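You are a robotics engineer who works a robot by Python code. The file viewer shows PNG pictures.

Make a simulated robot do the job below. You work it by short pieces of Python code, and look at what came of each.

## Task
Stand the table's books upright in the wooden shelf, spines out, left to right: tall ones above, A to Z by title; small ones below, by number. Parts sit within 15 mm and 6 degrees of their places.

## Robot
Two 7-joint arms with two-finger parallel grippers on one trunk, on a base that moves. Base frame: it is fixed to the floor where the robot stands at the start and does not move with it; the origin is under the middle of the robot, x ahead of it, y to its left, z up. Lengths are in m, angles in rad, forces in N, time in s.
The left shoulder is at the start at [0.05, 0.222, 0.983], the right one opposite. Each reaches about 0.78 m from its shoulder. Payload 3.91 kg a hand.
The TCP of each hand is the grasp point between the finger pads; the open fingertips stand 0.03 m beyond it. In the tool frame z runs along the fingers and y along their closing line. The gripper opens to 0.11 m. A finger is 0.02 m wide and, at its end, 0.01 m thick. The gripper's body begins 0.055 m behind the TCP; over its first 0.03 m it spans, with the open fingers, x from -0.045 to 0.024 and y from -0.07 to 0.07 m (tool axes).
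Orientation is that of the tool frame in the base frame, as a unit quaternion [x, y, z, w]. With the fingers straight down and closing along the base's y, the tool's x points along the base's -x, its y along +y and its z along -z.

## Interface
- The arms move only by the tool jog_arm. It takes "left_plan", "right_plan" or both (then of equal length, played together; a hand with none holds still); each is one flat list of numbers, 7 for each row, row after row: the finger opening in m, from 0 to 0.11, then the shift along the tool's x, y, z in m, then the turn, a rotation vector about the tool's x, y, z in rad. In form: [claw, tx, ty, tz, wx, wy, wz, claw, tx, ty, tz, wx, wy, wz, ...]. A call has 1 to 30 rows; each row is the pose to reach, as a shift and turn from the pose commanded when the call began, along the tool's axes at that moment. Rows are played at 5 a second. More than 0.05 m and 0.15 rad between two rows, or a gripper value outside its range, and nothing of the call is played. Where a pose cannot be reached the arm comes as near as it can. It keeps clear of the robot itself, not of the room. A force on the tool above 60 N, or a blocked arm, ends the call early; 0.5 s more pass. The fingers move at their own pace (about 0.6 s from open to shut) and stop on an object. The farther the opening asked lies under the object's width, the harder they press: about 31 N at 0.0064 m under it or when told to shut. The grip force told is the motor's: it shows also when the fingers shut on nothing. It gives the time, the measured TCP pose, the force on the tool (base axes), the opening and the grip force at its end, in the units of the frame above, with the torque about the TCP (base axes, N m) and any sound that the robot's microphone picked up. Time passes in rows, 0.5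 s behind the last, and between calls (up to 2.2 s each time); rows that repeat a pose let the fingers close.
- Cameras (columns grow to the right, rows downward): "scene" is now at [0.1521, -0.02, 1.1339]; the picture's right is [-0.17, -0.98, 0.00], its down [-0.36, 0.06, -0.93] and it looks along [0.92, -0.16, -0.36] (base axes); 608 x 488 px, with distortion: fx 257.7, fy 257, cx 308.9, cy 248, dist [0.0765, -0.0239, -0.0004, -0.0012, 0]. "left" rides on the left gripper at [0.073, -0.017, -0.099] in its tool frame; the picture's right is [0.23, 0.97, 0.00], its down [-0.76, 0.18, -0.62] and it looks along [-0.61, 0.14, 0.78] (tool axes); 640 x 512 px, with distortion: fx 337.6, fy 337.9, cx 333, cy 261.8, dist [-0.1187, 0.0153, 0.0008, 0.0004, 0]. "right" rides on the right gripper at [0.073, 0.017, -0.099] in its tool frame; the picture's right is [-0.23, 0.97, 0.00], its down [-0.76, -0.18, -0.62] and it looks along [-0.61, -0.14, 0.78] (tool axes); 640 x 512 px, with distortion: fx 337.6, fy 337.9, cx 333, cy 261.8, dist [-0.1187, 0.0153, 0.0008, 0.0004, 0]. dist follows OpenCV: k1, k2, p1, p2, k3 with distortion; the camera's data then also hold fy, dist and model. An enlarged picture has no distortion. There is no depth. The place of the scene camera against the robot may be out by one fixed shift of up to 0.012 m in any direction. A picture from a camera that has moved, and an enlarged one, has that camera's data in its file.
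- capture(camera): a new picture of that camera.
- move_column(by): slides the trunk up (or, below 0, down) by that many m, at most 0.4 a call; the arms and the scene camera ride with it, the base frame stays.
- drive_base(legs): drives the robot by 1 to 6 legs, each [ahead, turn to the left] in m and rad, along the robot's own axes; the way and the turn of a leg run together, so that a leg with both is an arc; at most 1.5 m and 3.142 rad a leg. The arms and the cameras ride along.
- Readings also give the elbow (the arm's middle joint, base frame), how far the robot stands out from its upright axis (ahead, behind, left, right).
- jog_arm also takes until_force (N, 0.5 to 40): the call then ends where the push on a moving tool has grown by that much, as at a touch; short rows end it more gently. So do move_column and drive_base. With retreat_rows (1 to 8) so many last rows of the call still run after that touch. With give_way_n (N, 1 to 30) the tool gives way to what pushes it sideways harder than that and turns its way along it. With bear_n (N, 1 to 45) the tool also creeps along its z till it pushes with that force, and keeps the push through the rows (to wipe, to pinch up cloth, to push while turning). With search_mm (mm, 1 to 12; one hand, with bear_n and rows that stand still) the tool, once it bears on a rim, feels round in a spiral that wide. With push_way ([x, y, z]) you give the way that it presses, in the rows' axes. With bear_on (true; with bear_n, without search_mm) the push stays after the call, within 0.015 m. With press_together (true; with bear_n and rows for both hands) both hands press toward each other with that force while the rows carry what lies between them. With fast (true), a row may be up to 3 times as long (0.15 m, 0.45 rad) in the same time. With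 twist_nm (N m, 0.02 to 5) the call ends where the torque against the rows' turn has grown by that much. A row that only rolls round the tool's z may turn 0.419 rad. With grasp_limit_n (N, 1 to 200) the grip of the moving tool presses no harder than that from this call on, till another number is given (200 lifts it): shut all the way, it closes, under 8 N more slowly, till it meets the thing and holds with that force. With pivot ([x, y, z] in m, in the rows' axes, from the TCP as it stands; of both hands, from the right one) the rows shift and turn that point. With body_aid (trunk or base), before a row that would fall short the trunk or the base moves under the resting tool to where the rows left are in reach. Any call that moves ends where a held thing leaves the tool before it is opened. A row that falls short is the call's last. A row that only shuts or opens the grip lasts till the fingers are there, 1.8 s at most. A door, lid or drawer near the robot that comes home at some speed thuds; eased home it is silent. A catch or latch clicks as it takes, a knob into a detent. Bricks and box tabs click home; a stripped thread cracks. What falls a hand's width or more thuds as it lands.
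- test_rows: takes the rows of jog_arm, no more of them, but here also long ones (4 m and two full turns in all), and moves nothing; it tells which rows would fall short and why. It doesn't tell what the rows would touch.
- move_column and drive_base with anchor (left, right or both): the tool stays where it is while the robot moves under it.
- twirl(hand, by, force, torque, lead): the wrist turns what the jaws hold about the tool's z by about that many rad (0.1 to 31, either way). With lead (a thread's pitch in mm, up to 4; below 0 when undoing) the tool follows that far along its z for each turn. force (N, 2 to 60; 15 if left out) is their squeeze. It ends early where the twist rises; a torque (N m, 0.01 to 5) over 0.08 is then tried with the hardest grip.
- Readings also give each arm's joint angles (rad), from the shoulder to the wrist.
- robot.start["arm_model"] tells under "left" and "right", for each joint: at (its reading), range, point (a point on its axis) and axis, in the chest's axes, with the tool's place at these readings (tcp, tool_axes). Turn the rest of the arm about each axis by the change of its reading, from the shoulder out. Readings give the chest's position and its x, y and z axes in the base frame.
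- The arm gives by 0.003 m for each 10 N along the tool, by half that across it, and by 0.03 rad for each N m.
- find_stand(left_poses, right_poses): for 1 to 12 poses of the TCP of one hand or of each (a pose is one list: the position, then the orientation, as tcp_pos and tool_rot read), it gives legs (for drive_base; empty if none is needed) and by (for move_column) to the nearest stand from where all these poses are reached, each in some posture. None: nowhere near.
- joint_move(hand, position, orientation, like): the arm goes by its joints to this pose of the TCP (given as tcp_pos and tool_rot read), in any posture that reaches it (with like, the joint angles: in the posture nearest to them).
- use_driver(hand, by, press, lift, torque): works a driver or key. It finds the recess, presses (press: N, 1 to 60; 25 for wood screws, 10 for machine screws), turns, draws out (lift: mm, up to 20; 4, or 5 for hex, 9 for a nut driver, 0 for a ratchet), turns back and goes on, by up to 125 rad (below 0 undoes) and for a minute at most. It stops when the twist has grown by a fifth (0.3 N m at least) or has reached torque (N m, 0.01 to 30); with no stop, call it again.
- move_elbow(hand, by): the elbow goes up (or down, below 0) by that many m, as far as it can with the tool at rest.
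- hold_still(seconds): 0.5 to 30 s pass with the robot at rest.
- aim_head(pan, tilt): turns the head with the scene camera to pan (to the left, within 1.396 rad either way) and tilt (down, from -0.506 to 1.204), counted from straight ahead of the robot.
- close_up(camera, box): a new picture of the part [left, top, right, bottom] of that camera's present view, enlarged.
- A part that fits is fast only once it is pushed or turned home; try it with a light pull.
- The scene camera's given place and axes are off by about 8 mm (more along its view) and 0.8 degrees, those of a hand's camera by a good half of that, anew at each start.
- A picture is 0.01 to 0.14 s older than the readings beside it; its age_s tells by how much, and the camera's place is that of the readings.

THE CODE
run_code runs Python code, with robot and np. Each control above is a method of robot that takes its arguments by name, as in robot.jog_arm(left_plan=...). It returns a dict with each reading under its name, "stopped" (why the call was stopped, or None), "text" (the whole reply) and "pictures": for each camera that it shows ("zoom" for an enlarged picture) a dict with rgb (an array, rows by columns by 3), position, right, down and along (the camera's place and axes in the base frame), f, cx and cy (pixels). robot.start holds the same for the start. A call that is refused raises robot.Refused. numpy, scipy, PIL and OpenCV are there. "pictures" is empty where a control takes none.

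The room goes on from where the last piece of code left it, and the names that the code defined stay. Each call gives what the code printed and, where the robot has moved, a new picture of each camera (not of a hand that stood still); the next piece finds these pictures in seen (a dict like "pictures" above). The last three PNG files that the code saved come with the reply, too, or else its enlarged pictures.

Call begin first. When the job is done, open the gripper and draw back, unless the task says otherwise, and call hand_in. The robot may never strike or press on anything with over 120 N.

Request:
begin()

```text
The code runs in /workdir/runs/start0.
time_s: 0.0
left_tcp_pos: [0.468, 0.1192, 1.074]
left_tool_rot: [0.0, 1.0, 0.0, 0.0]
left_force: [0.6, 0.7, 0.0]
left_ft_torque: [-0.01, 0.02, -0.02]
left_gripper_width: 0.1099
left_grasp_force: 0.1
left_joint angles: [2.126, 0.356, -1.503, 1.14, -1.176, 2.011, -2.25]
left_elbow: [0.2954, 0.3091, 1.1346]
right_tcp_pos: [0.4048, -0.2291, 1.0819]
right_tool_rot: [0.001, 1.0, 0.0, 0.0]
right_force: [0.1, 0.8, -0.5]
right_ft_torque: [0.0, -0.05, 0.03]
right_gripper_width: 0.11
right_grasp_force: 0.1
right_joint angles: [2.327, 0.744, -1.677, 1.487, -1.023, 2.011, -2.304]
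right_elbow: [0.2197, -0.406, 1.1424]
trunk travel left (down, up): [-0.225, 0.257]
robot x, y, heading: [0.005, -0.0018, -0.003]
stands out: [0.516, 0.293, 0.372, 0.475]
chest position: [-0.0003, -0.0003, 0.9831]
chest axes: [[1.0, 0.0, 0.0], [0.0, 1.0, 0.0], [0.0, 0.0, 1.0]]
head pan, tilt: [-0.176, 0.372]
at 0 s; pictures: scene, right, left
```

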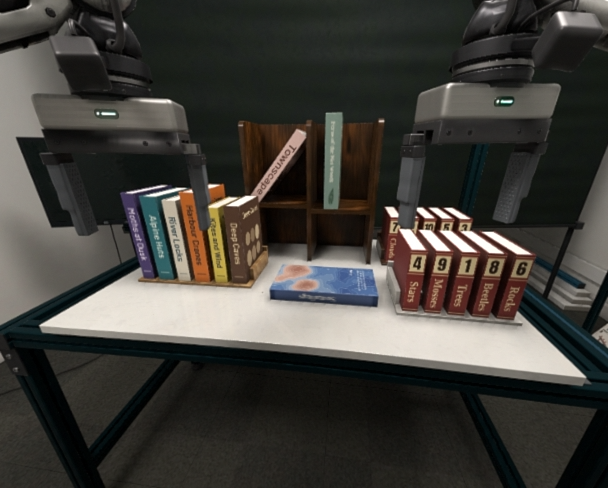

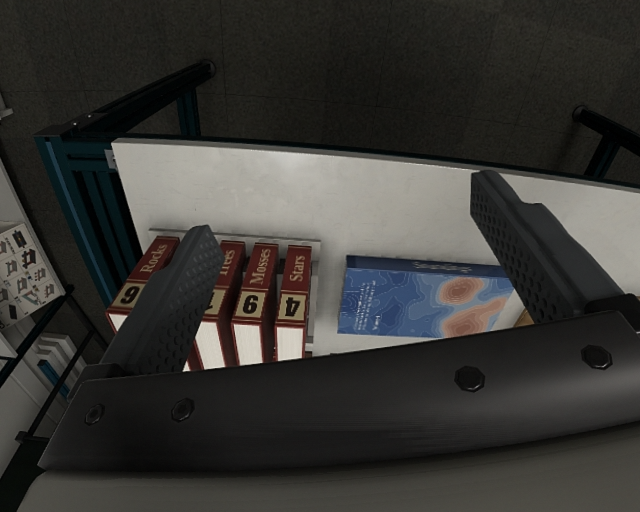

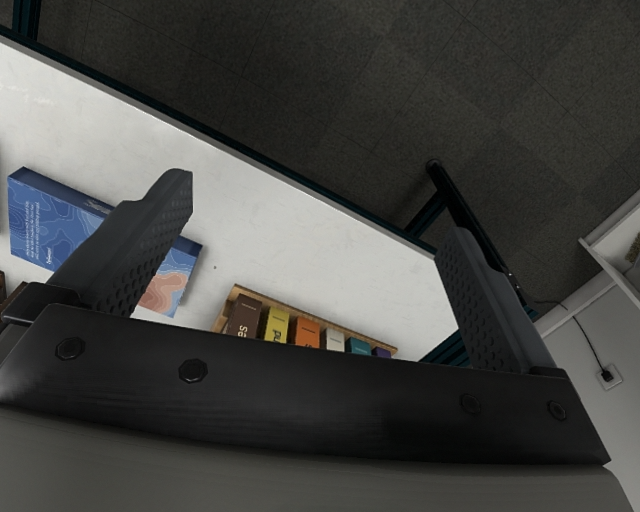

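```python
import json
print({k:(v if k not in('pictures','text') else '...') for k,v in robot.start.items()})
for box in ([220,100,400,280],[110,170,290,310],[370,190,550,330]):
    r=robot.close_up(camera='scene',box=box)
    z=r['pictures']['zoom']; print(z['rgb'].shape,{k:v for k,v in z.items() if k!='rgb'})
```

```text
{'stopped': None, 'text': '...', 'time_s': 0.0, 'left_tcp_pos': [0.468, 0.1192, 1.074], 'left_tool_rot': [0.0, 1.0, 0.0, 0.0], 'left_force': [0.6, 0.7, 0.0], 'left_ft_torque': [-0.01, 0.02, -0.02], 'left_gripper_width': 0.1099, 'left_grasp_force': 0.1, 'left_joint angles': [2.126, 0.356, -1.503, 1.14, -1.176, 2.011, -2.25], 'left_elbow': [0.2954, 0.3091, 1.1346], 'right_tcp_pos': [0.4048, -0.2291, 1.0819], 'right_tool_rot': [0.001, 1.0, 0.0, 0.0], 'right_force': [0.1, 0.8, -0.5], 'right_ft_torque': [0.0, -0.05, 0.03], 'right_gripper_width': 0.11, 'right_grasp_force': 0.1, 'right_joint angles': [2.327, 0.744, -1.677, 1.487, -1.023, 2.011, -2.304], 'right_elbow': [0.2197, -0.406, 1.1424], 'trunk travel left (down, up)': [-0.225, 0.257], 'robot x, y, heading': [0.005, -0.0018, -0.003], 'stands out': [0.516, 0.293, 0.372, 0.475], 'chest position': [-0.0003, -0.0003, 0.9831], 'chest axes': [[1.0, 0.0, 0.0], [0.0, 1.0, 0.0], [0.0, 0.0, 1.0]], 'head pan, tilt': [-0.176, 0.372], 'pictures': '...', 'arm_model': {'left': {'at': [2.12651, 0.35622, -1.5029, 1.14005, -1.17583, 2.00992, -2.2499], 'range': [[-1.15192, 2.96706], [-0.40143, 2.56563], [-2.56563, 2.56563], [0.03491, 2.51327], [-2.86234, 2.86234], [-2.00713, 2.00713], [-3.00197, 3.00197]], 'point': [[0.05, 0.1578, 0.0], [0.05, 0.2222, 0.0], [0.1211, 0.2534, 0.0441], [0.2922, 0.3073, 0.1519], [0.3569, 0.2566, 0.1981], [0.4682, 0.1188, 0.2815], [0.4683, 0.1188, 0.2265]], 'axis': [[0.0, -1.0, 0.0], [-0.5275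, 0.0, 0.8496], [-0.7962, -0.3488, -0.4943], [0.5463, -0.0635, -0.8351], [-0.5687, 0.7039, -0.4256], [0.7778, 0.6285, 0.0003], [-0.0005, 0.0002, 1.0]], 'slides': [False, False, False, False, False, False, False], 'tcp': [0.4683, 0.1187, 0.0915], 'tool_axes': [[-1.0, -0.0005, -0.0005], [-0.0005, 1.0, -0.0002], [0.0005, -0.0002, -1.0]]}, 'right': {'at': [2.32652, 0.74403, -1.67691, 1.48772, -1.02364, 2.00992, -2.30331], 'range': [[-1.15192, 2.96706], [-0.40143, 2.56563], [-2.56563, 2.56563], [0.03491, 2.51327], [-2.86234, 2.86234], [-2.00713, 2.00713], [-3.00197, 3.00197]], 'point': [[0.05, -0.1578, 0.0], [0.05, -0.2222, 0.0], [0.0978, -0.2827, 0.045], [0.2206, -0.4091, 0.1579], [0.2861, -0.3618, 0.2065], [0.4047, -0.2301, 0.2897], [0.4047, -0.2301, 0.2347]], 'axis': [[0.0, -1.0, 0.0], [0.6858, 0.0, -0.7278], [0.5355, -0.6772, 0.5046], [-0.6297, 0.078, 0.7729], [0.6053, 0.6729, 0.4252], [-0.7435, 0.6688, 0.0], [0.0, 0.0001, -1.0]], 'slides': [False, False, False, False, False, False, False], 'tcp': [0.4047, -0.23, 0.0997], 'tool_axes': [[-1.0, 0.0001, 0.0], [0.0001, 1.0, 0.0001], [0.0, 0.0001, -1.0]]}}}
(486, 608, 3) {'position': array([ 0.1521, -0.02  ,  1.1339]), 'right': array([-0.175 , -0.9846,  0.    ]), 'down': array([-0.3579,  0.0636, -0.9316]), 'along': array([ 0.9172, -0.163 , -0.3635]), 'f': 707.3, 'cx': 300.7, 'cy': 398.3, 'age_s': 0.046}
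(486, 608, 3) {'position': array([ 0.1521, -0.02  ,  1.1339]), 'right': array([-0.175 , -0.9846,  0.    ]), 'down': array([-0.3579,  0.0636, -0.9316]), 'along': array([ 0.9172, -0.163 , -0.3635]), 'f': 898.5, 'cx': 670.6, 'cy': 270.5, 'age_s': 0.046}
(486, 608, 3) {'position': array([ 0.1521, -0.02  ,  1.1339]), 'right': array([-0.175 , -0.9846,  0.    ]), 'down': array([-0.3579,  0.0636, -0.9316]), 'along': array([ 0.9172, -0.163 , -0.3635]), 'f': 901.0, 'cx': -206.0, 'cy': 201.7, 'age_s': 0.046}
at 0 s; pictures: 002_zoom.png, 003_zoom.png, 004_zoom.png
```

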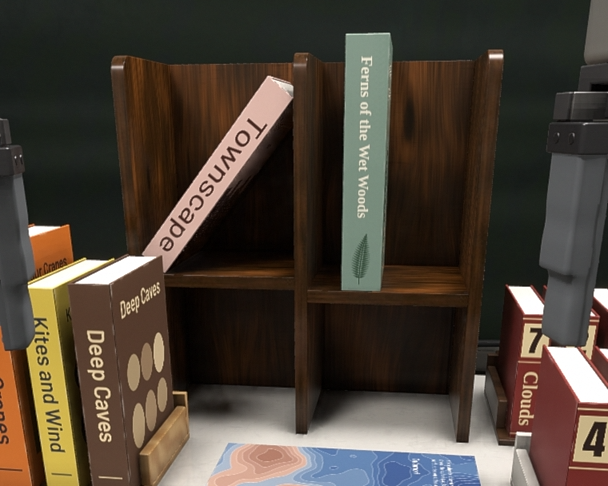

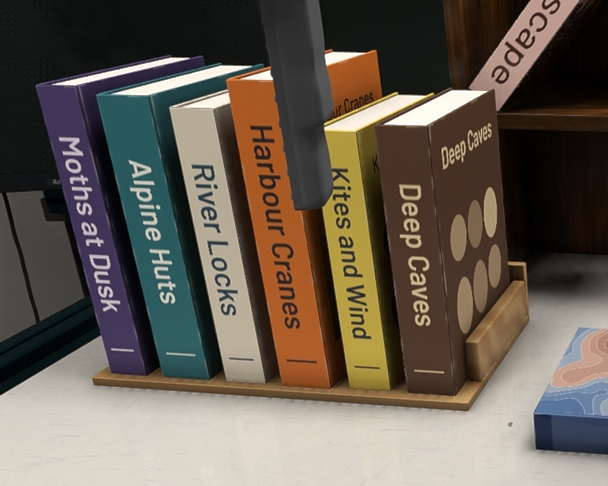

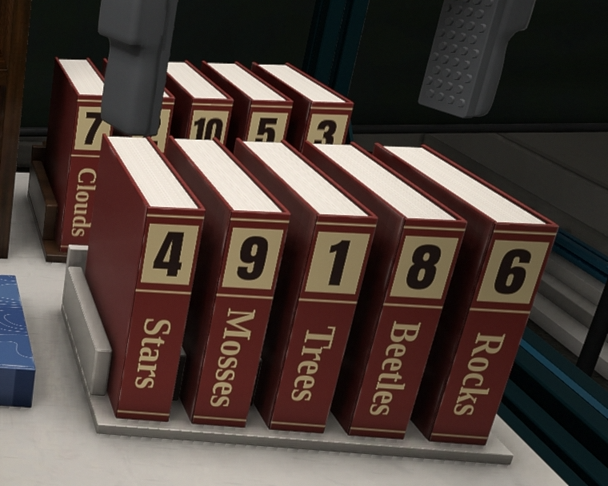

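```python
from PIL import Image
def sv(name,rgb): Image.fromarray(np.asarray(rgb).astype('uint8')).save(name)
r=robot.close_up(camera='scene',box=[260,245,390,320]); sv('a.png',r['pictures']['zoom']['rgb'])
r=robot.close_up(camera='right',box=[330,220,530,380]); sv('b.png',r['pictures']['zoom']['rgb'][::-1,::-1])
r=robot.close_up(camera='scene',box=[235,110,335,210]); sv('c.png',r['pictures']['zoom']['rgb'])
print(robot.start['pictures'].keys()); 
for k,z in robot.start['pictures'].items(): print(k,{k:v for k,v in z.items() if k!='rgb'})
print([m for m in dir(robot) if not m.startswith('_')])
```

```text
dict_keys(['scene', 'right', 'left'])
scene {'position': array([ 0.1521, -0.02  ,  1.1339]), 'right': array([-0.175 , -0.9846,  0.    ]), 'down': array([-0.3579,  0.0636, -0.9316]), 'along': array([ 0.9172, -0.163 , -0.3635]), 'f': 257.7, 'cx': 308.9, 'cy': 248.0, 'fy': 257.0, 'dist': array([ 0.0765, -0.0239, -0.0004, -0.0012,  0.    ]), 'model': 'radial', 'age_s': 0.046}
right {'position': array([ 0.3324, -0.2123,  1.1817]), 'right': array([2.282e-01, 9.736e-01, 1.000e-04]), 'down': array([ 0.7602, -0.1782,  0.6248]), 'along': array([ 0.6083, -0.1426, -0.7807]), 'f': 337.6, 'cx': 333.0, 'cy': 261.8, 'fy': 337.9, 'dist': array([-0.1187,  0.0153,  0.0008,  0.0004,  0.    ]), 'model': 'radial', 'age_s': 0.03}
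left {'position': array([0.3946, 0.1019, 1.1731]), 'right': array([-2.279e-01,  9.737e-01, -5.000e-04]), 'down': array([0.7611, 0.1784, 0.6235]), 'along': array([ 0.6072,  0.1418, -0.7818]), 'f': 337.6, 'cx': 333.0, 'cy': 261.8, 'fy': 337.9, 'dist': array([-0.1187,  0.0153,  0.0008,  0.0004,  0.    ]), 'model': 'radial', 'age_s': 0.047}
['Refused', 'start']
at 0 s; pictures: a.png, b.png, c.png
```

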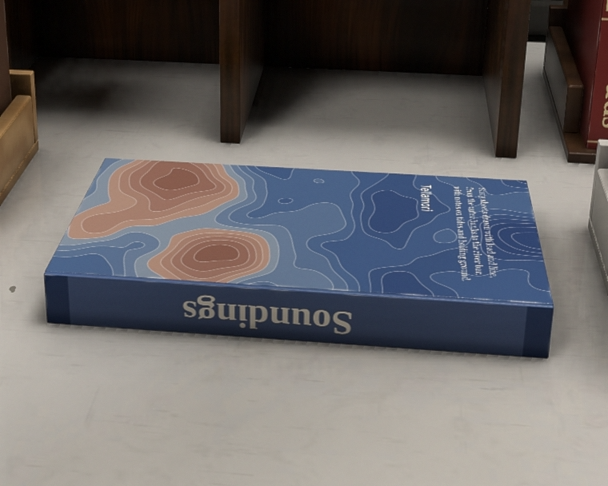

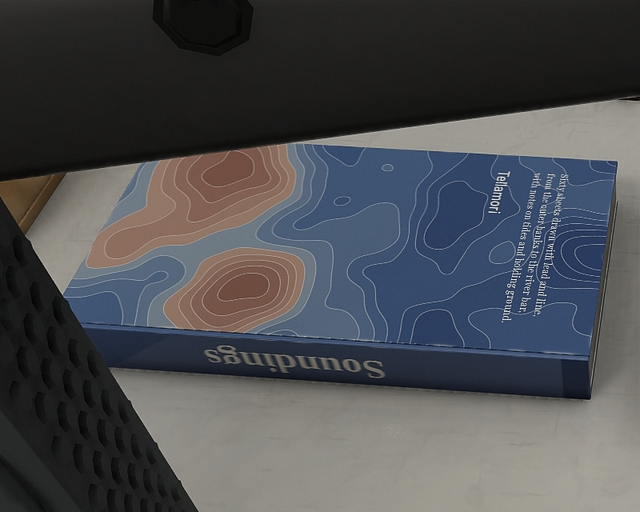

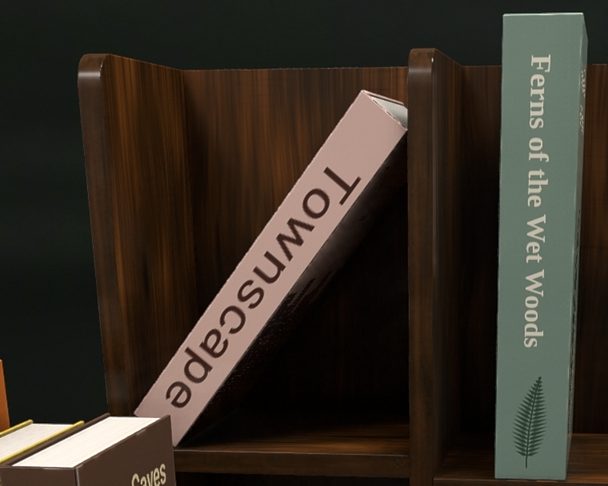

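```python
import cv2, pickle, os
from scipy.spatial.transform import Rotation as Rot
from scipy.optimize import least_squares
np.set_printoptions(precision=4,suppress=True,linewidth=160)
def camR(p):
    M=np.array([p['right'],p['down'],p['along']],float).T
    U,S,Vt=np.linalg.svd(M); return U@Vt
def camK(p): return np.array([[p['f'],0,p['cx']],[0,p.get('fy',p['f']),p['cy']],[0,0,1.]])
def camD(p): return np.array(p.get('dist',np.zeros(5)),float)
def ray(p,uv):
    n=cv2.undistortPointsIter(np.array([[uv]],float),camK(p),camD(p),None,None,(cv2.TERM_CRITERIA_COUNT|cv2.TERM_CRITERIA_EPS,50,1e-9))[0,0]
    d=camR(p)@np.array([n[0],n[1],1]); return np.array(p['position'],float),d/np.linalg.norm(d)
def proj(p,X):
    X=np.atleast_2d(np.array(X,float)); Xc=(X-np.array(p['position']))@camR(p)
    uv,_=cv2.projectPoints(Xc,np.zeros(3),np.zeros(3),camK(p),camD(p)); return uv[:,0,:]
def onz(p,uv,z):
    o,d=ray(p,uv); return o+d*(z-o[2])/d[2]
def onplane(p,uv,P,n):
    o,d=ray(p,uv); return o+d*np.dot(np.array(P)-o,n)/np.dot(d,n)
def tri(obs):
    A=np.zeros((3,3));b=np.zeros(3);rs=[ray(p,uv) for p,uv in obs]
    for o,d in rs:
        M=np.eye(3)-np.outer(d,d);A+=M;b+=M@o
    X=np.linalg.solve(A,b); return X,[round(float(np.linalg.norm(np.cross(X-o,d))),4) for o,d in rs]
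S0=robot.start['pictures']
print(tri([(S0['scene'],(378,293)),(S0['right'],(345,267))]))
print(tri([(S0['scene'],(378,306)),(S0['right'],(347,255)),(S0['left'],(24,168))]))
print(tri([(S0['scene'],(270,290)),(S0['left'],(197,257))]))
print(tri([(S0['scene'],(584,384)),(S0['right'],(113,142))]))
print(tri([(S0['scene'],(249,286)),(S0['left'],(236,285))]))
```

```text
(array([ 0.6225, -0.2624,  0.827 ]), [0.0013, 0.0013])
(array([ 0.6301, -0.2637,  0.789 ]), [0.0042, 0.0027, 0.0018])
(array([ 0.7184, -0.0218,  0.8032]), [0.0016, 0.0016])
(array([ 0.3975, -0.5175,  0.7689]), [0.0018, 0.0018])
(array([0.7752, 0.0327, 0.7879]), [0.0023, 0.0023])
at 0 s; pictures: none, as the robot has not moved
```

```python
s=S0['scene']
for n,uv in dict(tabNL=(40,327),tabNR=(584,381),rackL_fl=(138,282),rackL_fr=(249,287),rackR_fl=(396,313),rackR_fr=(522,324),shelf_mid=(309,260),shelf_r=(368,264),blue_l=(270,299),blue_r=(378,306)).items():
    print(n,onz(s,uv,0.785))
r=robot.aim_head(pan=-0.3,tilt=1.0); print(r['text'])
sv('a.png',robot.capture(camera='scene')['pictures']['scene']['rgb'])
r=robot.aim_head(pan=1.2,tilt=0.7)
sv('b.png',robot.capture(camera='scene')['pictures']['scene']['rgb'])
r=robot.aim_head(pan=-1.3,tilt=0.7)
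sv('c.png',robot.capture(camera='scene')['pictures']['scene']['rgb'])
r=robot.aim_head(pan=-0.25,tilt=0.45)
```

```text
tabNL [0.6936 0.4344 0.785 ]
tabNR [ 0.3921 -0.4999  0.785 ]
rackL_fl [0.8623 0.3255 0.785 ]
rackL_fr [0.7776 0.0312 0.785 ]
rackR_fl [ 0.602  -0.2986  0.785 ]
rackR_fr [ 0.5274 -0.5353  0.785 ]
shelf_mid [ 0.924  -0.1575  0.785 ]
shelf_r [ 0.8602 -0.3381  0.785 ]
blue_l [ 0.7083 -0.0217  0.785 ]
blue_r [ 0.6342 -0.2705  0.785 ]
time_s: 1.4
left_tcp_pos: [0.468, 0.1192, 1.074]
left_tool_rot: [0.0, 1.0, 0.0, 0.0]
left_force: [0.7, -0.8, 0.0]
left_ft_torque: [0.03, 0.0, 0.0]
left_gripper_width: 0.1099
left_grasp_force: 0.0
left_joint angles: [2.126, 0.356, -1.503, 1.14, -1.176, 2.011, -2.25]
left_elbow: [0.2954, 0.3091, 1.1346]
right_tcp_pos: [0.4048, -0.2291, 1.0819]
right_tool_rot: [0.001, 1.0, 0.0, 0.0]
right_force: [-0.7, -0.7, -0.2]
right_ft_torque: [0.0, 0.0, 0.01]
right_gripper_width: 0.11
right_grasp_force: 0.0
right_joint angles: [2.327, 0.744, -1.677, 1.487, -1.023, 2.011, -2.304]
right_elbow: [0.2197, -0.406, 1.1424]
trunk travel left (down, up): [-0.225, 0.257]
robot x, y, heading: [0.005, -0.0018, -0.003]
stands out: [0.516, 0.293, 0.372, 0.475]
chest position: [-0.0003, -0.0003, 0.9831]
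chest axes: [[1.0, 0.0, 0.0], [0.0, 1.0, 0.0], [0.0, 0.0, 1.0]]
head pan, tilt: [-0.3, 1.0]
at 8 s; pictures: scene, a.png, b.png, c.png
```

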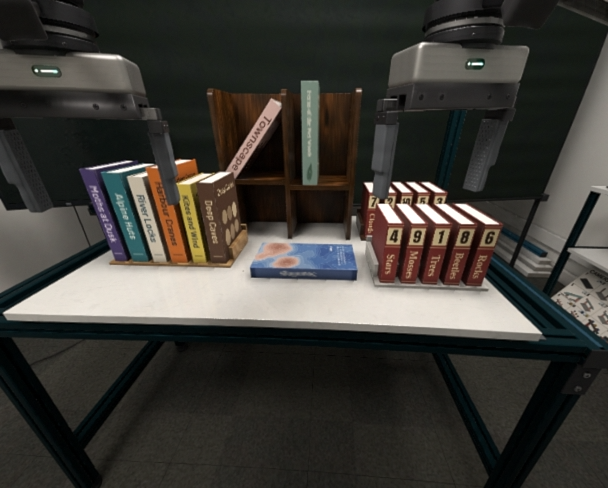

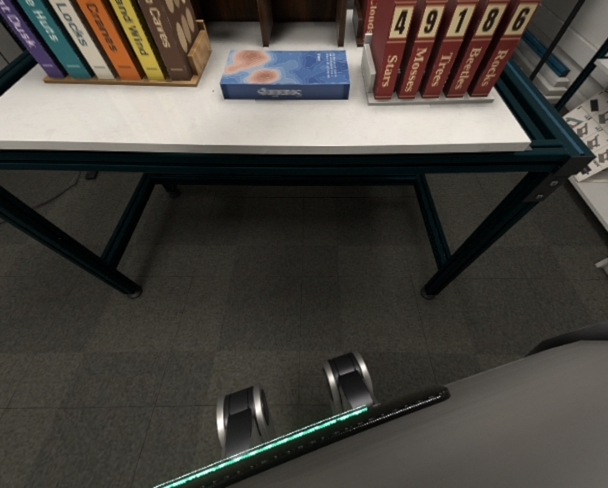

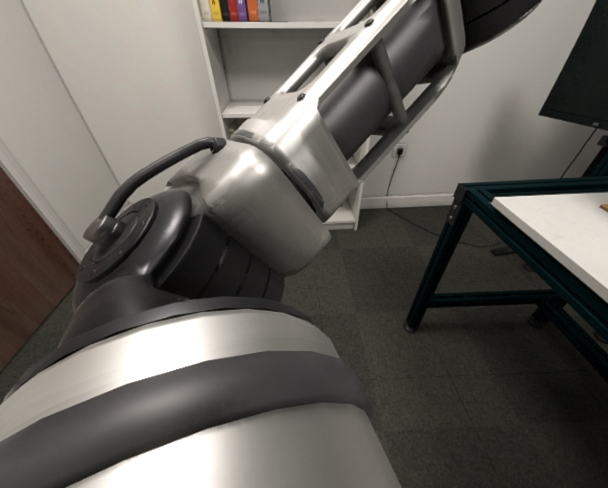

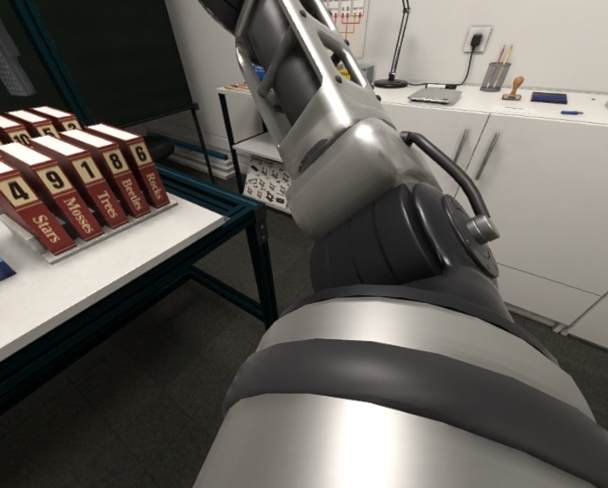

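```python
AM=robot.start['arm_model']
RD={k:v for k,v in r.items() if k not in('pictures','text')}
def upd(r):
    for k,v in r.items():
        if k not in('pictures','text'): RD[k]=v
    return r
def rv(v): return Rot.from_rotvec(v).as_matrix()
def fk(hand,q,full=False):
    m=AM[hand]; R=np.eye(3); t=np.zeros(3); pts=[]; axs=[]
    for i in range(7):
        P=np.array(m['point'][i]); a=np.array(m['axis'][i]); a=a/np.linalg.norm(a)
        pts.append(R@P+t); axs.append(R@a)
        Ri=rv(a*(q[i]-m['at'][i])); t=R@(P-Ri@P)+t; R=R@Ri
    p=R@np.array(m['tcp'])+t; Rt=R@np.array(m['tool_axes']).T
    return (p,Rt,np.array(pts),np.array(axs)) if full else (p,Rt)
def ik(hand,p,R,q0,it=100,margin=0.05):
    rg=np.array(AM[hand]['range']); lo=rg[:,0]+margin; hi=rg[:,1]-margin; q=np.clip(np.array(q0,float),lo,hi)
    for k in range(it):
        pp,RR,pts,axs=fk(hand,q,True)
        e=np.r_[p-pp,0.3*Rot.from_matrix(R@RR.T).as_rotvec()]
        if np.linalg.norm(e)<3e-4: return q,True
        J=np.vstack([np.cross(axs,pp-pts).T,0.3*axs.T])
        w=np.ones(7)
        for _ in range(2):
            Jw=J*w; dq=w*(Jw.T@np.linalg.solve(Jw@Jw.T+1e-4*np.eye(6),e))
            w=np.where(((q<=lo+1e-6)&(dq<0))|((q>=hi-1e-6)&(dq>0)),0,w)
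        dq*=min(1,0.3/max(1e-9,np.abs(dq).max())); q=np.clip(q+dq,lo,hi)
    return q,False
def ori(pitch,yaw=0,roll=0,cam='up'):
    p=np.radians(pitch); z=np.array([np.cos(p),0,-np.sin(p)]); x=np.array([np.sin(p),0,np.cos(p)])
    if cam!='up': x=-x
    M=np.array([x,np.cross(z,x),z]).T
    return rv([0,0,np.radians(yaw)])@rv([np.radians(roll),0,0])@M
rng=np.random.default_rng(0)
def iks(hand,p,R,n=12):
    rg=np.array(AM[hand]['range']); out=[]
    for i in range(n):
        q,ok=ik(hand,np.array(p,float),R,rng.uniform(rg[:,0],rg[:,1]),it=60)
        if ok: out.append(q)
    return out
for hand in('left','right'):
    print(hand,fk(hand,RD[hand+'_joint angles'])[0])
    sg=1 if hand=='left' else -1
    for p,R in [([0.62,sg*0.1,-0.12],ori(10)),([0.42,sg*0.35,-0.1],ori(45))]:
        for q in iks(hand,p,R,10): print(p,q.round(2),fk(hand,q,True)[2][3].round(2))
```

```text
left [0.4682 0.1188 0.0913]
[0.62, 0.1, -0.12] [ 0.47 -0.24 -0.19  1.73 -0.4  -0.85 -2.95] [ 0.2   0.15 -0.25]
[0.62, 0.1, -0.12] [ 0.45 -0.34 -0.1   1.73  2.74  0.81  0.06] [ 0.19  0.12 -0.24]
[0.42, 0.35, -0.1] [ 0.23  1.87 -0.24  2.32 -1.99  0.81  0.97] [0.05 0.51 0.09]
[0.42, 0.35, -0.1] [ 2.7   1.66 -2.52  2.32 -2.03  1.16  0.78] [ 0.06  0.52 -0.02]
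[0.42, 0.35, -0.1] [ 0.16  1.1   0.22  2.32 -2.15  1.52  0.57] [ 0.09  0.49 -0.13]
[0.42, 0.35, -0.1] [ 2.63 -0.21  2.45  2.32  1.99  0.8  -2.16] [0.21 0.17 0.25]
[0.42, 0.35, -0.1] [-0.09  1.39  0.32  2.32  1.08 -1.26 -2.42] [ 0.06  0.52 -0.05]
[0.42, 0.35, -0.1] [ 2.7   1.66 -2.52  2.32 -2.03  1.16  0.77] [ 0.06  0.52 -0.02]
right [ 0.4045 -0.2302  0.0999]
[0.62, -0.1, -0.12] [ 0.49 -0.15 -0.27  1.73  2.75  0.89  0.32] [ 0.21 -0.17 -0.25]
[0.42, -0.35, -0.1] [-0.07  2.52 -0.31  2.32 -2.49  0.23  1.83] [ 0.09 -0.4   0.24]
[0.42, -0.35, -0.1] [-0.07  2.52 -0.31  2.32  0.65 -0.23 -1.32] [ 0.09 -0.4   0.24]
at 8 s; pictures: none, as the robot has not moved
```

```python
def brief(r,hands=('left','right')):
    upd(r)
    print('t',r.get('time_s'),'stopped:',r.get('stopped'))
    for h in hands:
        print(' ',h,r[h+'_tcp_pos'],'w',r[h+'_gripper_width'],'gf',r[h+'_grasp_force'],'F',r[h+'_force'],'q',r[h+'_joint angles'],'elb',r[h+'_elbow'])
    print('  base',r['robot x, y, heading'],'chest',r['chest position'],r['chest axes'][0],'out',r['stands out'])
brief(robot.move_column(by=0.18))
r=robot.drive_base(legs=[[0,0.264],[0.22,0],[0,-0.576]]); brief(r); print(r['text'][:300])
upd(robot.aim_head(pan=0,tilt=0.65));
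```

```text
t 10.6 stopped: None
  left [0.4683, 0.1201, 1.255] w 0.1099 gf 0.0 F [0.3, -0.2, -0.3] q [2.129, 0.356, -1.504, 1.136, -1.173, 2.012, -2.251] elb [0.2932, 0.3066, 1.3126]
  right [0.4047, -0.2309, 1.2621] w 0.11 gf 0.0 F [0.4, -0.4, 0.5] q [2.328, 0.742, -1.677, 1.484, -1.021, 2.012, -2.304] elb [0.2199, -0.4091, 1.3211]
  base [0.005, -0.0018, -0.003] chest [0.0006, -0.0004, 1.1623] [1.0, 0.0, -0.0001] out [0.516, 0.293, 0.372, 0.474]
t 14.9 stopped: None
  left [0.6961, 0.0174, 1.2547] w 0.1099 gf 0.1 F [-0.7, -0.6, -0.8] q [2.129, 0.354, -1.503, 1.136, -1.175, 2.012, -2.251] elb [0.5897, 0.2523, 1.3127]
  right [0.5228, -0.2931, 1.262] w 0.11 gf 0.1 F [0.7, -0.1, -0.2] q [2.327, 0.742, -1.676, 1.482, -1.025, 2.012, -2.306] elb [0.2916, -0.4029, 1.3205]
  base [0.2146, 0.0548, -0.333] chest [0.2164, 0.0568, 1.1621] [0.9453, -0.3262, -0.0001] out [0.516, 0.293, 0.372, 0.474]
time_s: 14.9
left_tcp_pos: [0.6961, 0.0174, 1.2547]
left_tool_rot: [0.165, 0.986, 0.0, 0.0]
left_force: [-0.7, -0.6, -0.8]
left_ft_torque: [-0.03, 0.03, 0.0]
left_gripper_width: 0.1099
left_grasp_force: 0.1
left_joint angles: [2.129, 0.354, -1.503, 1.136, -1.175, 2.012, -2.251]
left_elbow: [0.5897,
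at 16 s; pictures: scene, right, left
```

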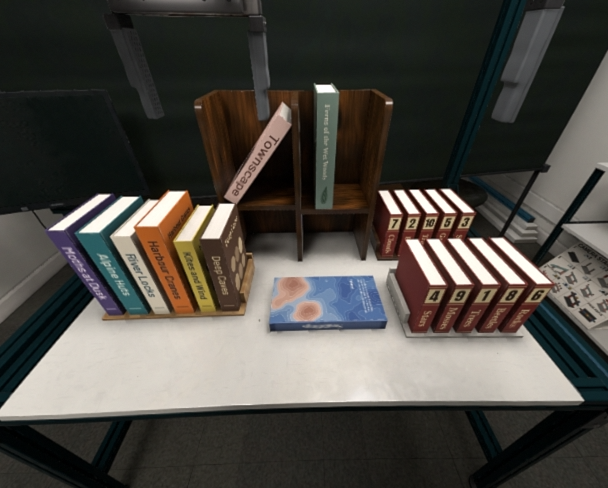

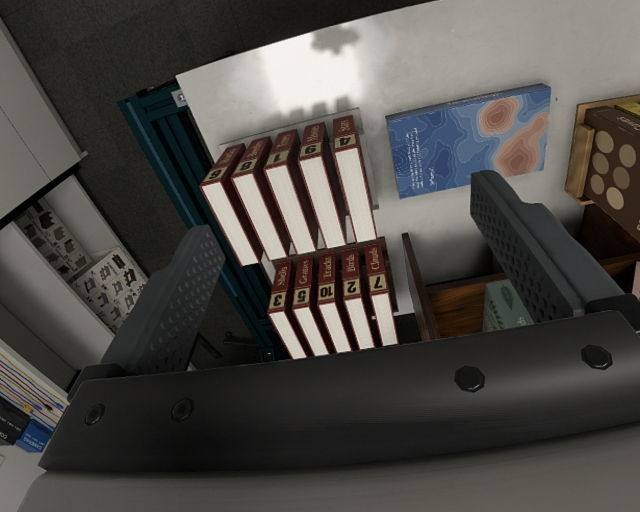

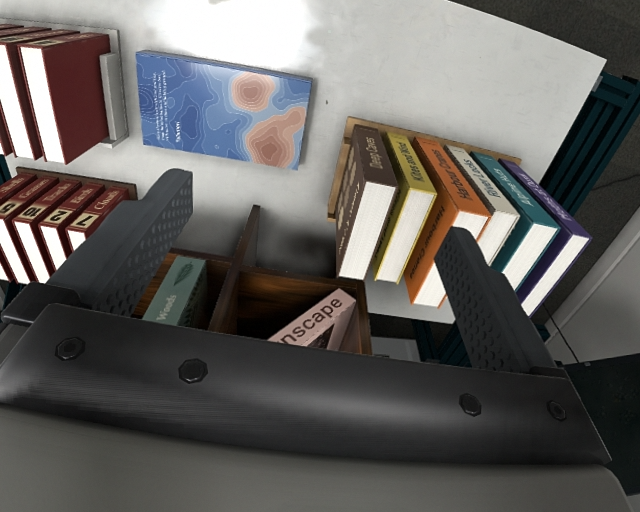

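```python
PICS={}
def store(tag,pics):
    for k,p in pics.items():
        p=dict(p); p['cam']=k; PICS[tag+k[0]]=p
store('v0',S0); store('v1',seen)
PSI=-0.32; RT=rv([0,0,PSI]); OT=np.zeros(3)
def toT(p): return (np.array(p,float)-OT)@RT
def toB(p): return np.array(p,float)@RT.T+OT
def pose(h): return toT(RD[h+'_tcp_pos']), RT.T@Rot.from_quat(RD[h+'_tool_rot']).as_matrix()
def T3(obs):
    X,e=tri([(PICS[k],uv) for k,uv in obs.items()]); return toT(X).round(4),e
print('blue TR near',T3({'v1s':(387,320),'v1r':(387,116),'v1l':(136,53),'v0s':(378,293),'v0r':(345,267)}))
print('blue TL near',T3({'v1s':(269,323),'v1r':(550,88),'v1l':(313,82)}))
print('blue TR far',T3({'v1s':(373,275),'v1r':(399,197),'v1l':(142,144),'v0r':(337,333)}))
print('blue TL far',T3({'v1s':(273,277),'v1r':(546,170),'v1l':(299,169)}))
print('shelf top left front',T3({'v1s':(198,99),'v0s':(241,121)}))
print('shelf top right front',T3({'v1s':(390,98),'v0s':(381,119)}))
print('shelf foot mid',T3({'v1s':(300,261),'v0s':(309,260),'v1l':(256,206)}))
print('shelf foot right',T3({'v1s':(364,260),'v0s':(368,264),'v1r':(405,233)}))
print('ferns top',T3({'v1s':(317,93),'v0s':(325,112)}))
print('ferns bottom',T3({'v1s':(316,208),'v0s':(324,208),'v1l':(208,260)}))
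print('tab corner',T3({'v1s':(584,402),'v0s':(584,381),'v1r':(176,76)}))
print(pose('left'),pose('right'),toT(RD['chest position']))
```

```text
blue TR near (array([ 0.6754, -0.051 ,  0.8248]), [0.0011, 0.0061, 0.0046, 0.0022, 0.0031])
blue TL near (array([0.6763, 0.2054, 0.8207]), [0.0052, 0.0034, 0.0028])
blue TR far (array([ 0.8166, -0.0506,  0.8235]), [0.0004, 0.0025, 0.0024, 0.0007])
blue TL far (array([0.8135, 0.2091, 0.8254]), [0.0044, 0.0044, 0.0019])
shelf top left front (array([0.9294, 0.3321, 1.198 ]), [0.0011, 0.0011])
shelf top right front (array([ 0.9334, -0.0491,  1.1995]), [0.0013, 0.0013])
shelf foot mid (array([0.9194, 0.1402, 0.7871]), [0.0017, 0.0011, 0.0012])
shelf foot right (array([ 0.9155, -0.0482,  0.7902]), [0.0021, 0.0022, 0.0036])
ferns top (array([0.9021, 0.0968, 1.2142]), [0.0008, 0.0008])
ferns bottom (array([0.9247, 0.0963, 0.9605]), [0.002, 0.0022, 0.0036])
tab corner (array([ 0.5349, -0.3575,  0.7828]), [0.0037, 0.0027, 0.0024])
(array([0.656 , 0.2337, 1.2533]), array([[-0.9999,  0.0116,  0.    ],
       [ 0.0116,  0.9999,  0.    ],
       [ 0.    ,  0.    , -1.    ]])) (array([ 0.5888, -0.1142,  1.2615]), array([[-0.9999,  0.0136,  0.    ],
       [ 0.0136,  0.9999,  0.    ],
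       [ 0.    ,  0.    , -1.    ]])) [0.1875 0.1216 1.1621]
at 16 s; pictures: none, as the robot has not moved
```

```python
from scipy.spatial.transform import Slerp
GRIP={'left':0.11,'right':0.11}
def dense(p0,R0,w0,wps,step=0.035,rstep=0.12):
    out=[]; p,R,w=np.array(p0,float),R0,w0
    for wp in wps:
        p1=p if wp[0] is None else np.array(wp[0],float); R1=R if (len(wp)<2 or wp[1] is None) else wp[1]; w1=w if (len(wp)<3 or wp[2] is None) else wp[2]
        st=wp[3] if len(wp)>3 else step
        dr=Rot.from_matrix(R.T@R1).as_rotvec()
        n=max(1,int(np.ceil(max(np.linalg.norm(p1-p)/st,np.linalg.norm(dr)/rstep)-1e-6)))
        for i in range(1,n+1): out.append((p+(p1-p)*i/n,R@rv(dr*i/n),w1))
        p,R,w=p1,R1,w1
    return out
def torows(p0,R0,seq):
    o=[]
    for p,R,w in seq: o+= [float(w)]+list(map(float,R0.T@(p-p0)))+list(map(float,Rot.from_matrix(R0.T@R).as_rotvec()))
    return o
def sh(h):
    p,R=pose(h); print(' ',h,'T',p.round(4),'z',R[:,2].round(3),'y',R[:,1].round(3),'w',RD[h+'_gripper_width'],'gf',RD[h+'_grasp_force'],'F',(np.array(RD[h+'_force'])@RT).round(1),'M',(np.array(RD[h+'_ft_torque'])@RT).round(2),'q',np.round(RD[h+'_joint angles'],2),'elb',toT(RD[h+'_elbow']).round(2))
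def extra(r):
    keys=('time_s','left_','right_','trunk travel','robot x','stands out','chest ','head pan')
    t=[l for l in r['text'].split('\n') if not l.startswith(keys)]
    if t: print('  note:',' | '.join(t))
def mv(h,wps,step=0.035,rstep=0.12,quiet=False,**kw):
    p0,R0=pose(h); seq=dense(p0,R0,GRIP[h],wps,step,rstep)
    while seq:
        n=min(30,len(seq))
        p0,R0=pose(h)
        while n>1 and np.linalg.norm(Rot.from_matrix(R0.T@seq[n-1][1]).as_rotvec())>2.6: n-=1
        ch,seq=seq[:n],seq[n:]
        r=upd(robot.jog_arm(**{h+'_plan':torows(p0,R0,ch)},**kw)); GRIP[h]=ch[-1][2]
        extra(r)
        err=np.linalg.norm(pose(h)[0]-ch[-1][0]); aerr=np.linalg.norm(Rot.from_matrix(pose(h)[1].T@ch[-1][1]).as_rotvec())
        r['err']=err; r['ok']=not r['stopped'] and err<0.008 and aerr<0.06
        if not r['ok']:
            print('  !! stopped',r['stopped'],'err',round(err,4),round(aerr,3)); break
    if not quiet: sh(h)
    return r
def tst(h,wps):
    p0,R0=pose(h); seq=dense(p0,R0,GRIP[h],wps,0.15,0.4)
    r=robot.test_rows(**{h+'_plan':torows(p0,R0,seq)}); return r['text']
def snap(tag,cams):
    for c in cams:
        p=robot.capture(camera=c)['pictures'][c]; store(tag,{c:p})
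print(tst('left',[([0.62,0.38,1.15],ori(65,0,0,'dn'))]))
print(tst('right',[([0.60,-0.15,1.12],ori(65,0,0,'dn'))]))
r=mv('left',[([0.62,0.38,1.15],ori(65,0,0,'dn'))])
r=mv('right',[([0.60,-0.15,1.12],ori(65,0,0,'dn'))])
snap('v2',['left','right','scene'])
```

```text
every row is in reach
every row is in reach
  note: left joints allow a turn about the tool's z of: [0.698, -5.236]
  left T [0.619  0.381  1.1528] z [ 0.425 -0.002 -0.905] y [-0.001  1.    -0.003] w 0.1099 gf 0.1 F [-0.1  0.9  0.6] M [-0.01  0.03  0.01] q [ 2.14  1.11 -1.66  2.04 -1.51  1.57 -2.21] elb [0.37 0.6  1.24]
  note: right joints allow a turn about the tool's z of: [5.061, -0.698]
  right T [ 0.6008 -0.1504  1.1197] z [ 0.425  0.    -0.905] y [-0.003  1.    -0.001] w 0.11 gf 0.0 F [-0.2 -0.5  0.7] M [-0.   -0.03  0.03] q [ 2.21  1.17 -1.81  2.14 -1.54  1.48 -2.2 ] elb [ 0.34 -0.37  1.23]
at 19 s; pictures: scene, right, left
```

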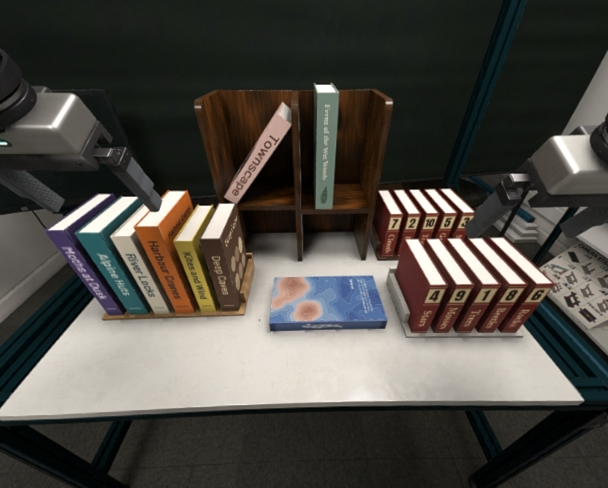

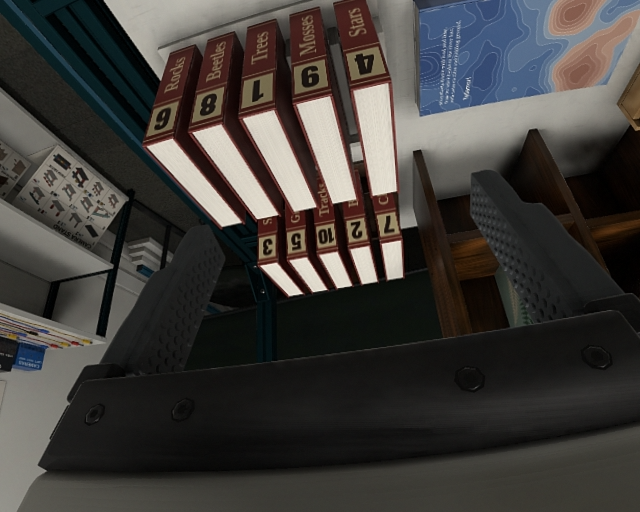

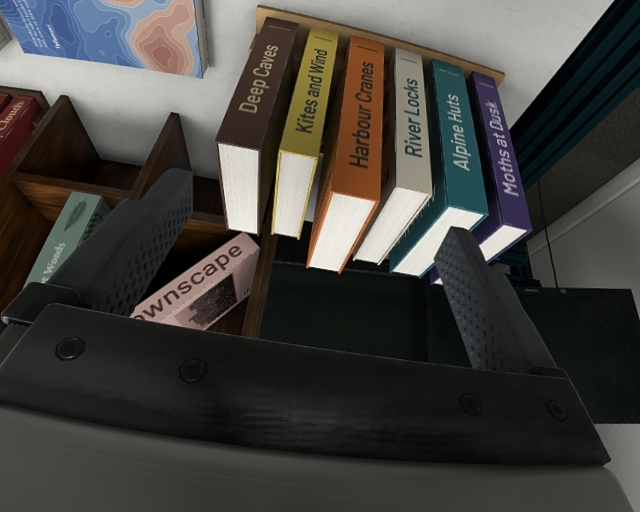

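```python
def mv2(wl,wr,step=0.035,rstep=0.12):
    a=mv('left',wl,step,rstep) ; b=mv('right',wr,step,rstep); return a,b
mv2([([0.60,0.30,1.12],ori(75,-25,0,'dn'))],[([0.60,-0.08,1.08],ori(75,25,0,'dn'))]); snap('v3',['left','right'])
mv2([([0.70,0.33,1.20],ori(70,-15,0,'dn'))],[([0.70,-0.06,1.20],ori(70,15,0,'dn'))]); snap('v4',['left','right'])
mv2([([0.64,0.36,1.16],ori(60,0,0,'dn'))],[([0.64,-0.14,1.16],ori(60,0,0,'dn'))])
for h,sg in(('left',-1),('right',1)):
    p,R=pose(h); mv(h,[(p,R@rv([0,0,sg*np.pi/2]))]); snap('v5',[h]); mv(h,[(p,R@rv([0,0,sg*np.pi]))]); snap('v6',[h])
def sheet(keys,name,cols=3,sc=1.0):
    ims=[cv2.resize(PICS[k]['rgb'],(int(640*sc),int(512*sc))) for k in keys]
    for im,k in zip(ims,keys): cv2.putText(im,k,(5,20),0,0.7,(0,255,0),2)
    while len(ims)%cols: ims.append(np.zeros_like(ims[0]))
    sv(name,np.vstack([np.hstack(ims[i:i+cols]) for i in range(0,len(ims),cols)]))
sheet(['v3l','v4l','v5l','v3r','v4r','v5r'],'a.png',3,0.7)
```

```text
note: left joints allow a turn about the tool's z of: [0.524, -5.76]
  left T [0.5999 0.2992 1.1185] z [ 0.236 -0.106 -0.966] y [0.426 0.905 0.005] w 0.1099 gf 0.1 F [-0.9  0.1 -0.4] M [0.   0.   0.01] q [ 2.05  0.92 -1.65  2.01 -1.34  1.52 -2.47] elb [0.42 0.57 1.25]
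  note: right joints allow a turn about the tool's z of: [5.585, -0.349]
  right T [ 0.5977 -0.0791  1.0789] z [ 0.231  0.111 -0.967] y [-0.424  0.906  0.003] w 0.11 gf 0.0 F [-0.3 -0.9  0.3] M [-0.01 -0.01  0.01] q [ 2.06  0.98 -1.79  2.06 -1.39  1.4  -2.52] elb [ 0.39 -0.34  1.24]
  note: left joints allow a turn about the tool's z of: [0.349, -5.76]
  left T [0.7003 0.3299 1.2009] z [ 0.326 -0.096 -0.941] y [ 0.263  0.965 -0.007] w 0.1099 gf 0.0 F [ 0.9 -0.3  0. ] M [-0.02 -0.01 -0.02] q [ 2.12  0.76 -1.64  1.51 -1.36  1.59 -2.63] elb [0.44 0.53 1.28]
  note: right joints allow a turn about the tool's z of: [5.76, -0.349]
  right T [ 0.6999 -0.0591  1.2013] z [ 0.325  0.09  -0.941] y [-0.262  0.965  0.001] w 0.11 gf 0.1 F [ 1.1 -0.1  0.5] M [ 0.01 -0.02 -0.01] q [ 2.17  0.65 -1.73  1.47 -1.3   1.53 -2.6 ] elb [ 0.44 -0.27  1.3 ]
  note: left joints allow a turn about the tool's z of: [0.698, -5.061]
  left T [0.6402 0.3613 1.1619] z [ 0.504  0.003 -0.863] y [-0.006  1.    -0.   ] w 0.1099 gf 0.0 F [-0.3 -0.6  0. ] M [-0.02  0.05 -0.04] q [ 2.15  1.04 -1.68  2.01 -1.58  1.51 -2.15] elb [0.38 0.59 1.25]
  note: right joints allow a turn about the tool's z of: [5.236, -0.698]
  right T [ 0.6423 -0.1396  1.1601] z [ 0.503 -0.002 -0.864] y [ 0.003  1.    -0.   ] w 0.11 gf 0.0 F [-0.2 -0.4  0.2] M [-0.04  0.01  0.  ] q [ 2.26  1.05 -1.82  1.98 -1.54  1.43 -2.23] elb [ 0.36 -0.35  1.26]
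  note: left joints allow a turn about the tool's z of: [2.269, -3.491]
  left T [0.6411 0.3606 1.1577] z [ 0.499  0.003 -0.866] y [-0.866 -0.003 -0.499] w 0.1099 gf 0.0 F [ 0.3 -0.2  0.2] M [-0.03 -0.02  0.  ] q [ 2.15  1.04 -1.69  2.01 -1.58  1.5  -0.59] elb [0.38 0.59 1.25]
  note: left joints allow a turn about the tool's z of: [3.84, -1.92]
  left T [0.6397 0.3625 1.1642] z [ 0.503  0.    -0.865] y [ 0.003 -1.     0.002] w 0.1099 gf 0.0 F [-0.3 -0.5  0.3] M [ 0.01 -0.01 -0.01] q [ 2.13  1.04 -1.65  2.01 -1.58  1.52  0.97] elb [0.38 0.59 1.25]
  note: right joints allow a turn about the tool's z of: [3.665, -2.269]
  right T [ 0.641  -0.139   1.1596] z [ 0.503 -0.005 -0.864] y [ 0.864 -0.004  0.503] w 0.11 gf 0.0 F [0.3 0.6 0.5] M [-0.03  0.01  0.01] q [ 2.24  1.05 -1.8   1.99 -1.55  1.44 -0.65] elb [ 0.36 -0.35  1.26]
  note: right joints allow a turn about the tool's z of: [2.094, -3.84]
  right T [ 0.6433 -0.1388  1.1611] z [ 0.499  0.001 -0.867] y [ 0.004 -1.     0.001] w 0.11 gf 0.0 F [ 0.5 -0.3 -0.2] M [0.   0.03 0.03] q [ 2.27  1.04 -1.84  1.97 -1.53  1.42  0.9 ] elb [ 0.36 -0.35  1.27]
at 39 s; pictures: scene, right, left, a.png
```

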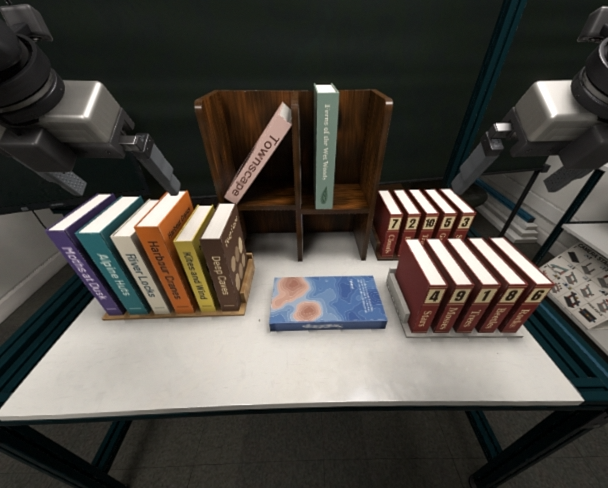

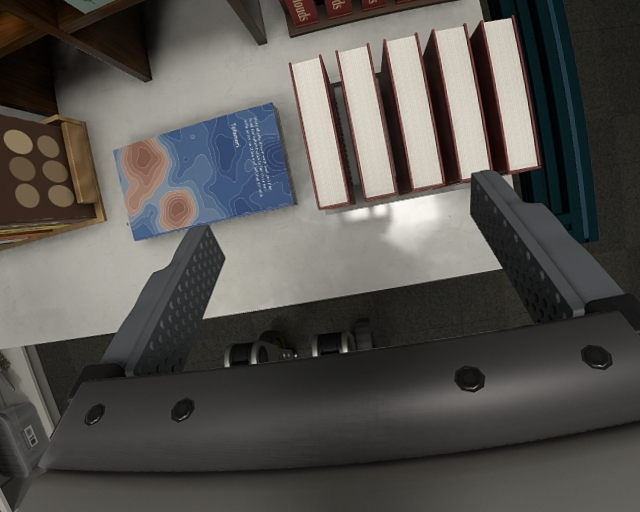

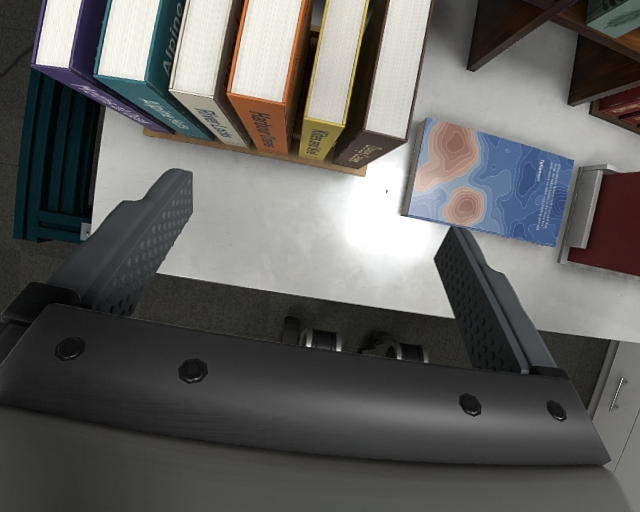

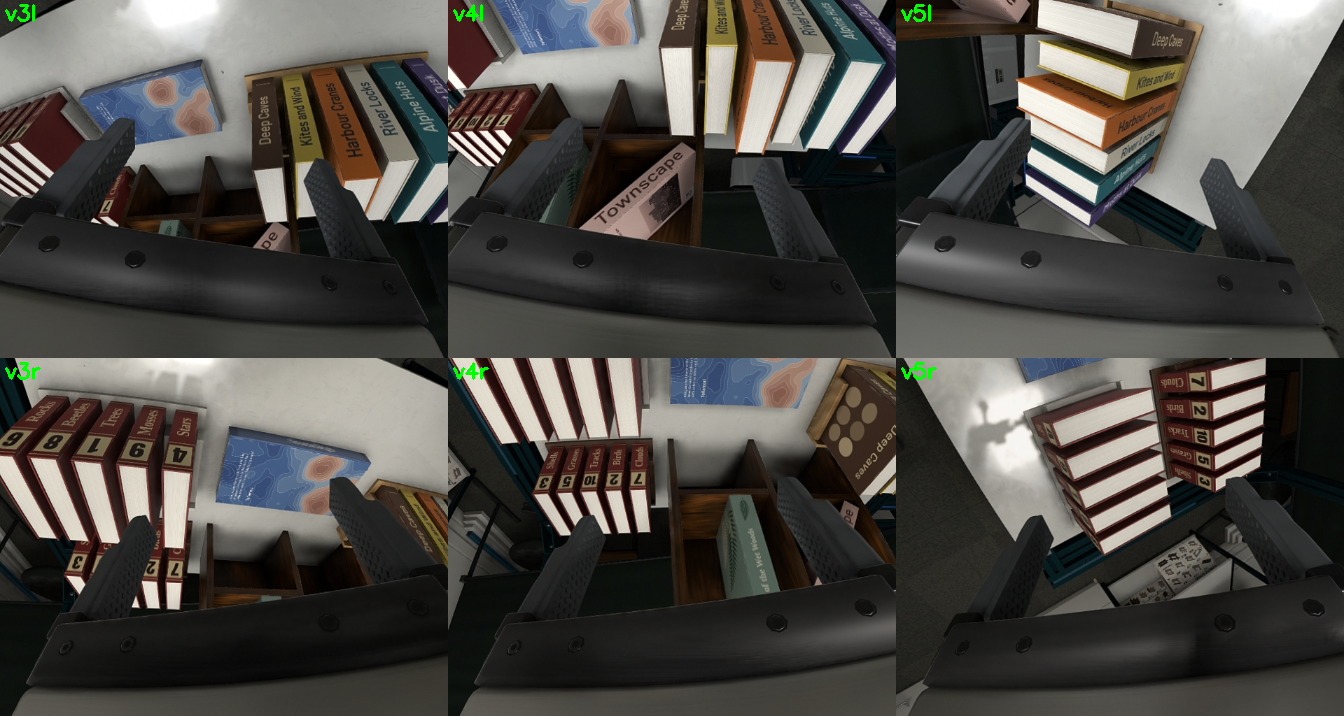

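```python
def extra(r):
    keys=('time_s','left_','right_','trunk travel','robot x','stands out','chest ','head pan','left joints allow','right joints allow')
    t=[l for l in r['text'].split('\n') if not l.startswith(keys)]
    if t: print('  note:',' | '.join(t))
mv2([([0.70,0.42,1.17],ori(35,0))],[([0.68,-0.2,1.12],ori(35,0))]); snap('v7',['left','right'])
mv2([([0.82,0.42,1.15],ori(45,0))],[([0.86,-0.2,1.10],ori(40,0))]); snap('v8',['left','right'])
mv2([([0.72,0.28,1.15],ori(10,-10))],[([0.72,-0.03,1.12],ori(10,10))]); snap('v9',['left','right'])
sheet(['v7l','v8l','v7r','v8r'],'a.png',2,1)
```

```text
left T [0.7013 0.4177 1.1682] z [ 0.818 -0.001 -0.575] y [-0.002 -1.    -0.002] w 0.1099 gf 0.1 F [0.1 0.3 0.5] M [ 0.01 -0.03  0.03] q [ 2.05  1.24 -1.71  2.06 -2.02  1.15  0.94] elb [0.35 0.62 1.21]
  right T [ 0.6811 -0.1996  1.1187] z [ 0.818  0.003 -0.576] y [-0.001 -1.    -0.006] w 0.11 gf 0.1 F [ 0.3 -0.1 -0.4] M [-0.    0.01 -0.02] q [ 2.11  1.34 -1.92  2.14 -2.12  1.01  0.98] elb [ 0.31 -0.39  1.2 ]
  left T [0.8201 0.4202 1.1508] z [ 0.707  0.001 -0.707] y [-0.001 -1.    -0.002] w 0.1099 gf 0.1 F [-0.8 -0.6  0.2] M [-0.02  0.   -0.01] q [ 1.94  0.87 -1.72  1.43 -1.81  1.08  0.65] elb [0.43 0.56 1.23]
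  right T [ 0.857  -0.2001  1.0976] z [ 0.764  0.002 -0.645] y [ 0.002 -1.    -0.002] w 0.11 gf 0.1 F [ 1.1 -0.1  0.1] M [ 0.01  0.01 -0.02] q [ 1.91  0.8  -1.93  1.29 -1.79  0.76  0.65] elb [ 0.44 -0.31  1.23]
  left T [0.7185 0.2826 1.1511] z [ 0.969 -0.179 -0.171] y [-0.18  -0.984  0.006] w 0.1099 gf 0.0 F [ 0.2 -0.3 -1.2] M [-0.01 -0.   -0.01] q [ 1.68  1.   -1.63  2.22 -2.88  1.05  1.49] elb [0.42 0.58 1.18]
  note: right hand out of reach, approached as far as the arm can: row 7 (row 7: joint 5 at its end (1 is at the shoulder); short by 0.027 m and 0.07 rad)
  !! stopped None err 0.0285 0.071
  right T [ 0.7389 -0.0514  1.1188] z [ 0.958  0.154 -0.241] y [ 0.158 -0.987 -0.002] w 0.11 gf 0.0 F [ 0.8 -0.2  0.2] M [ 0.01  0.01 -0.02] q [ 1.65  0.95 -1.66  2.11 -2.86  0.99  1.47] elb [ 0.42 -0.33  1.18]
at 48 s; pictures: scene, right, left, a.png
```

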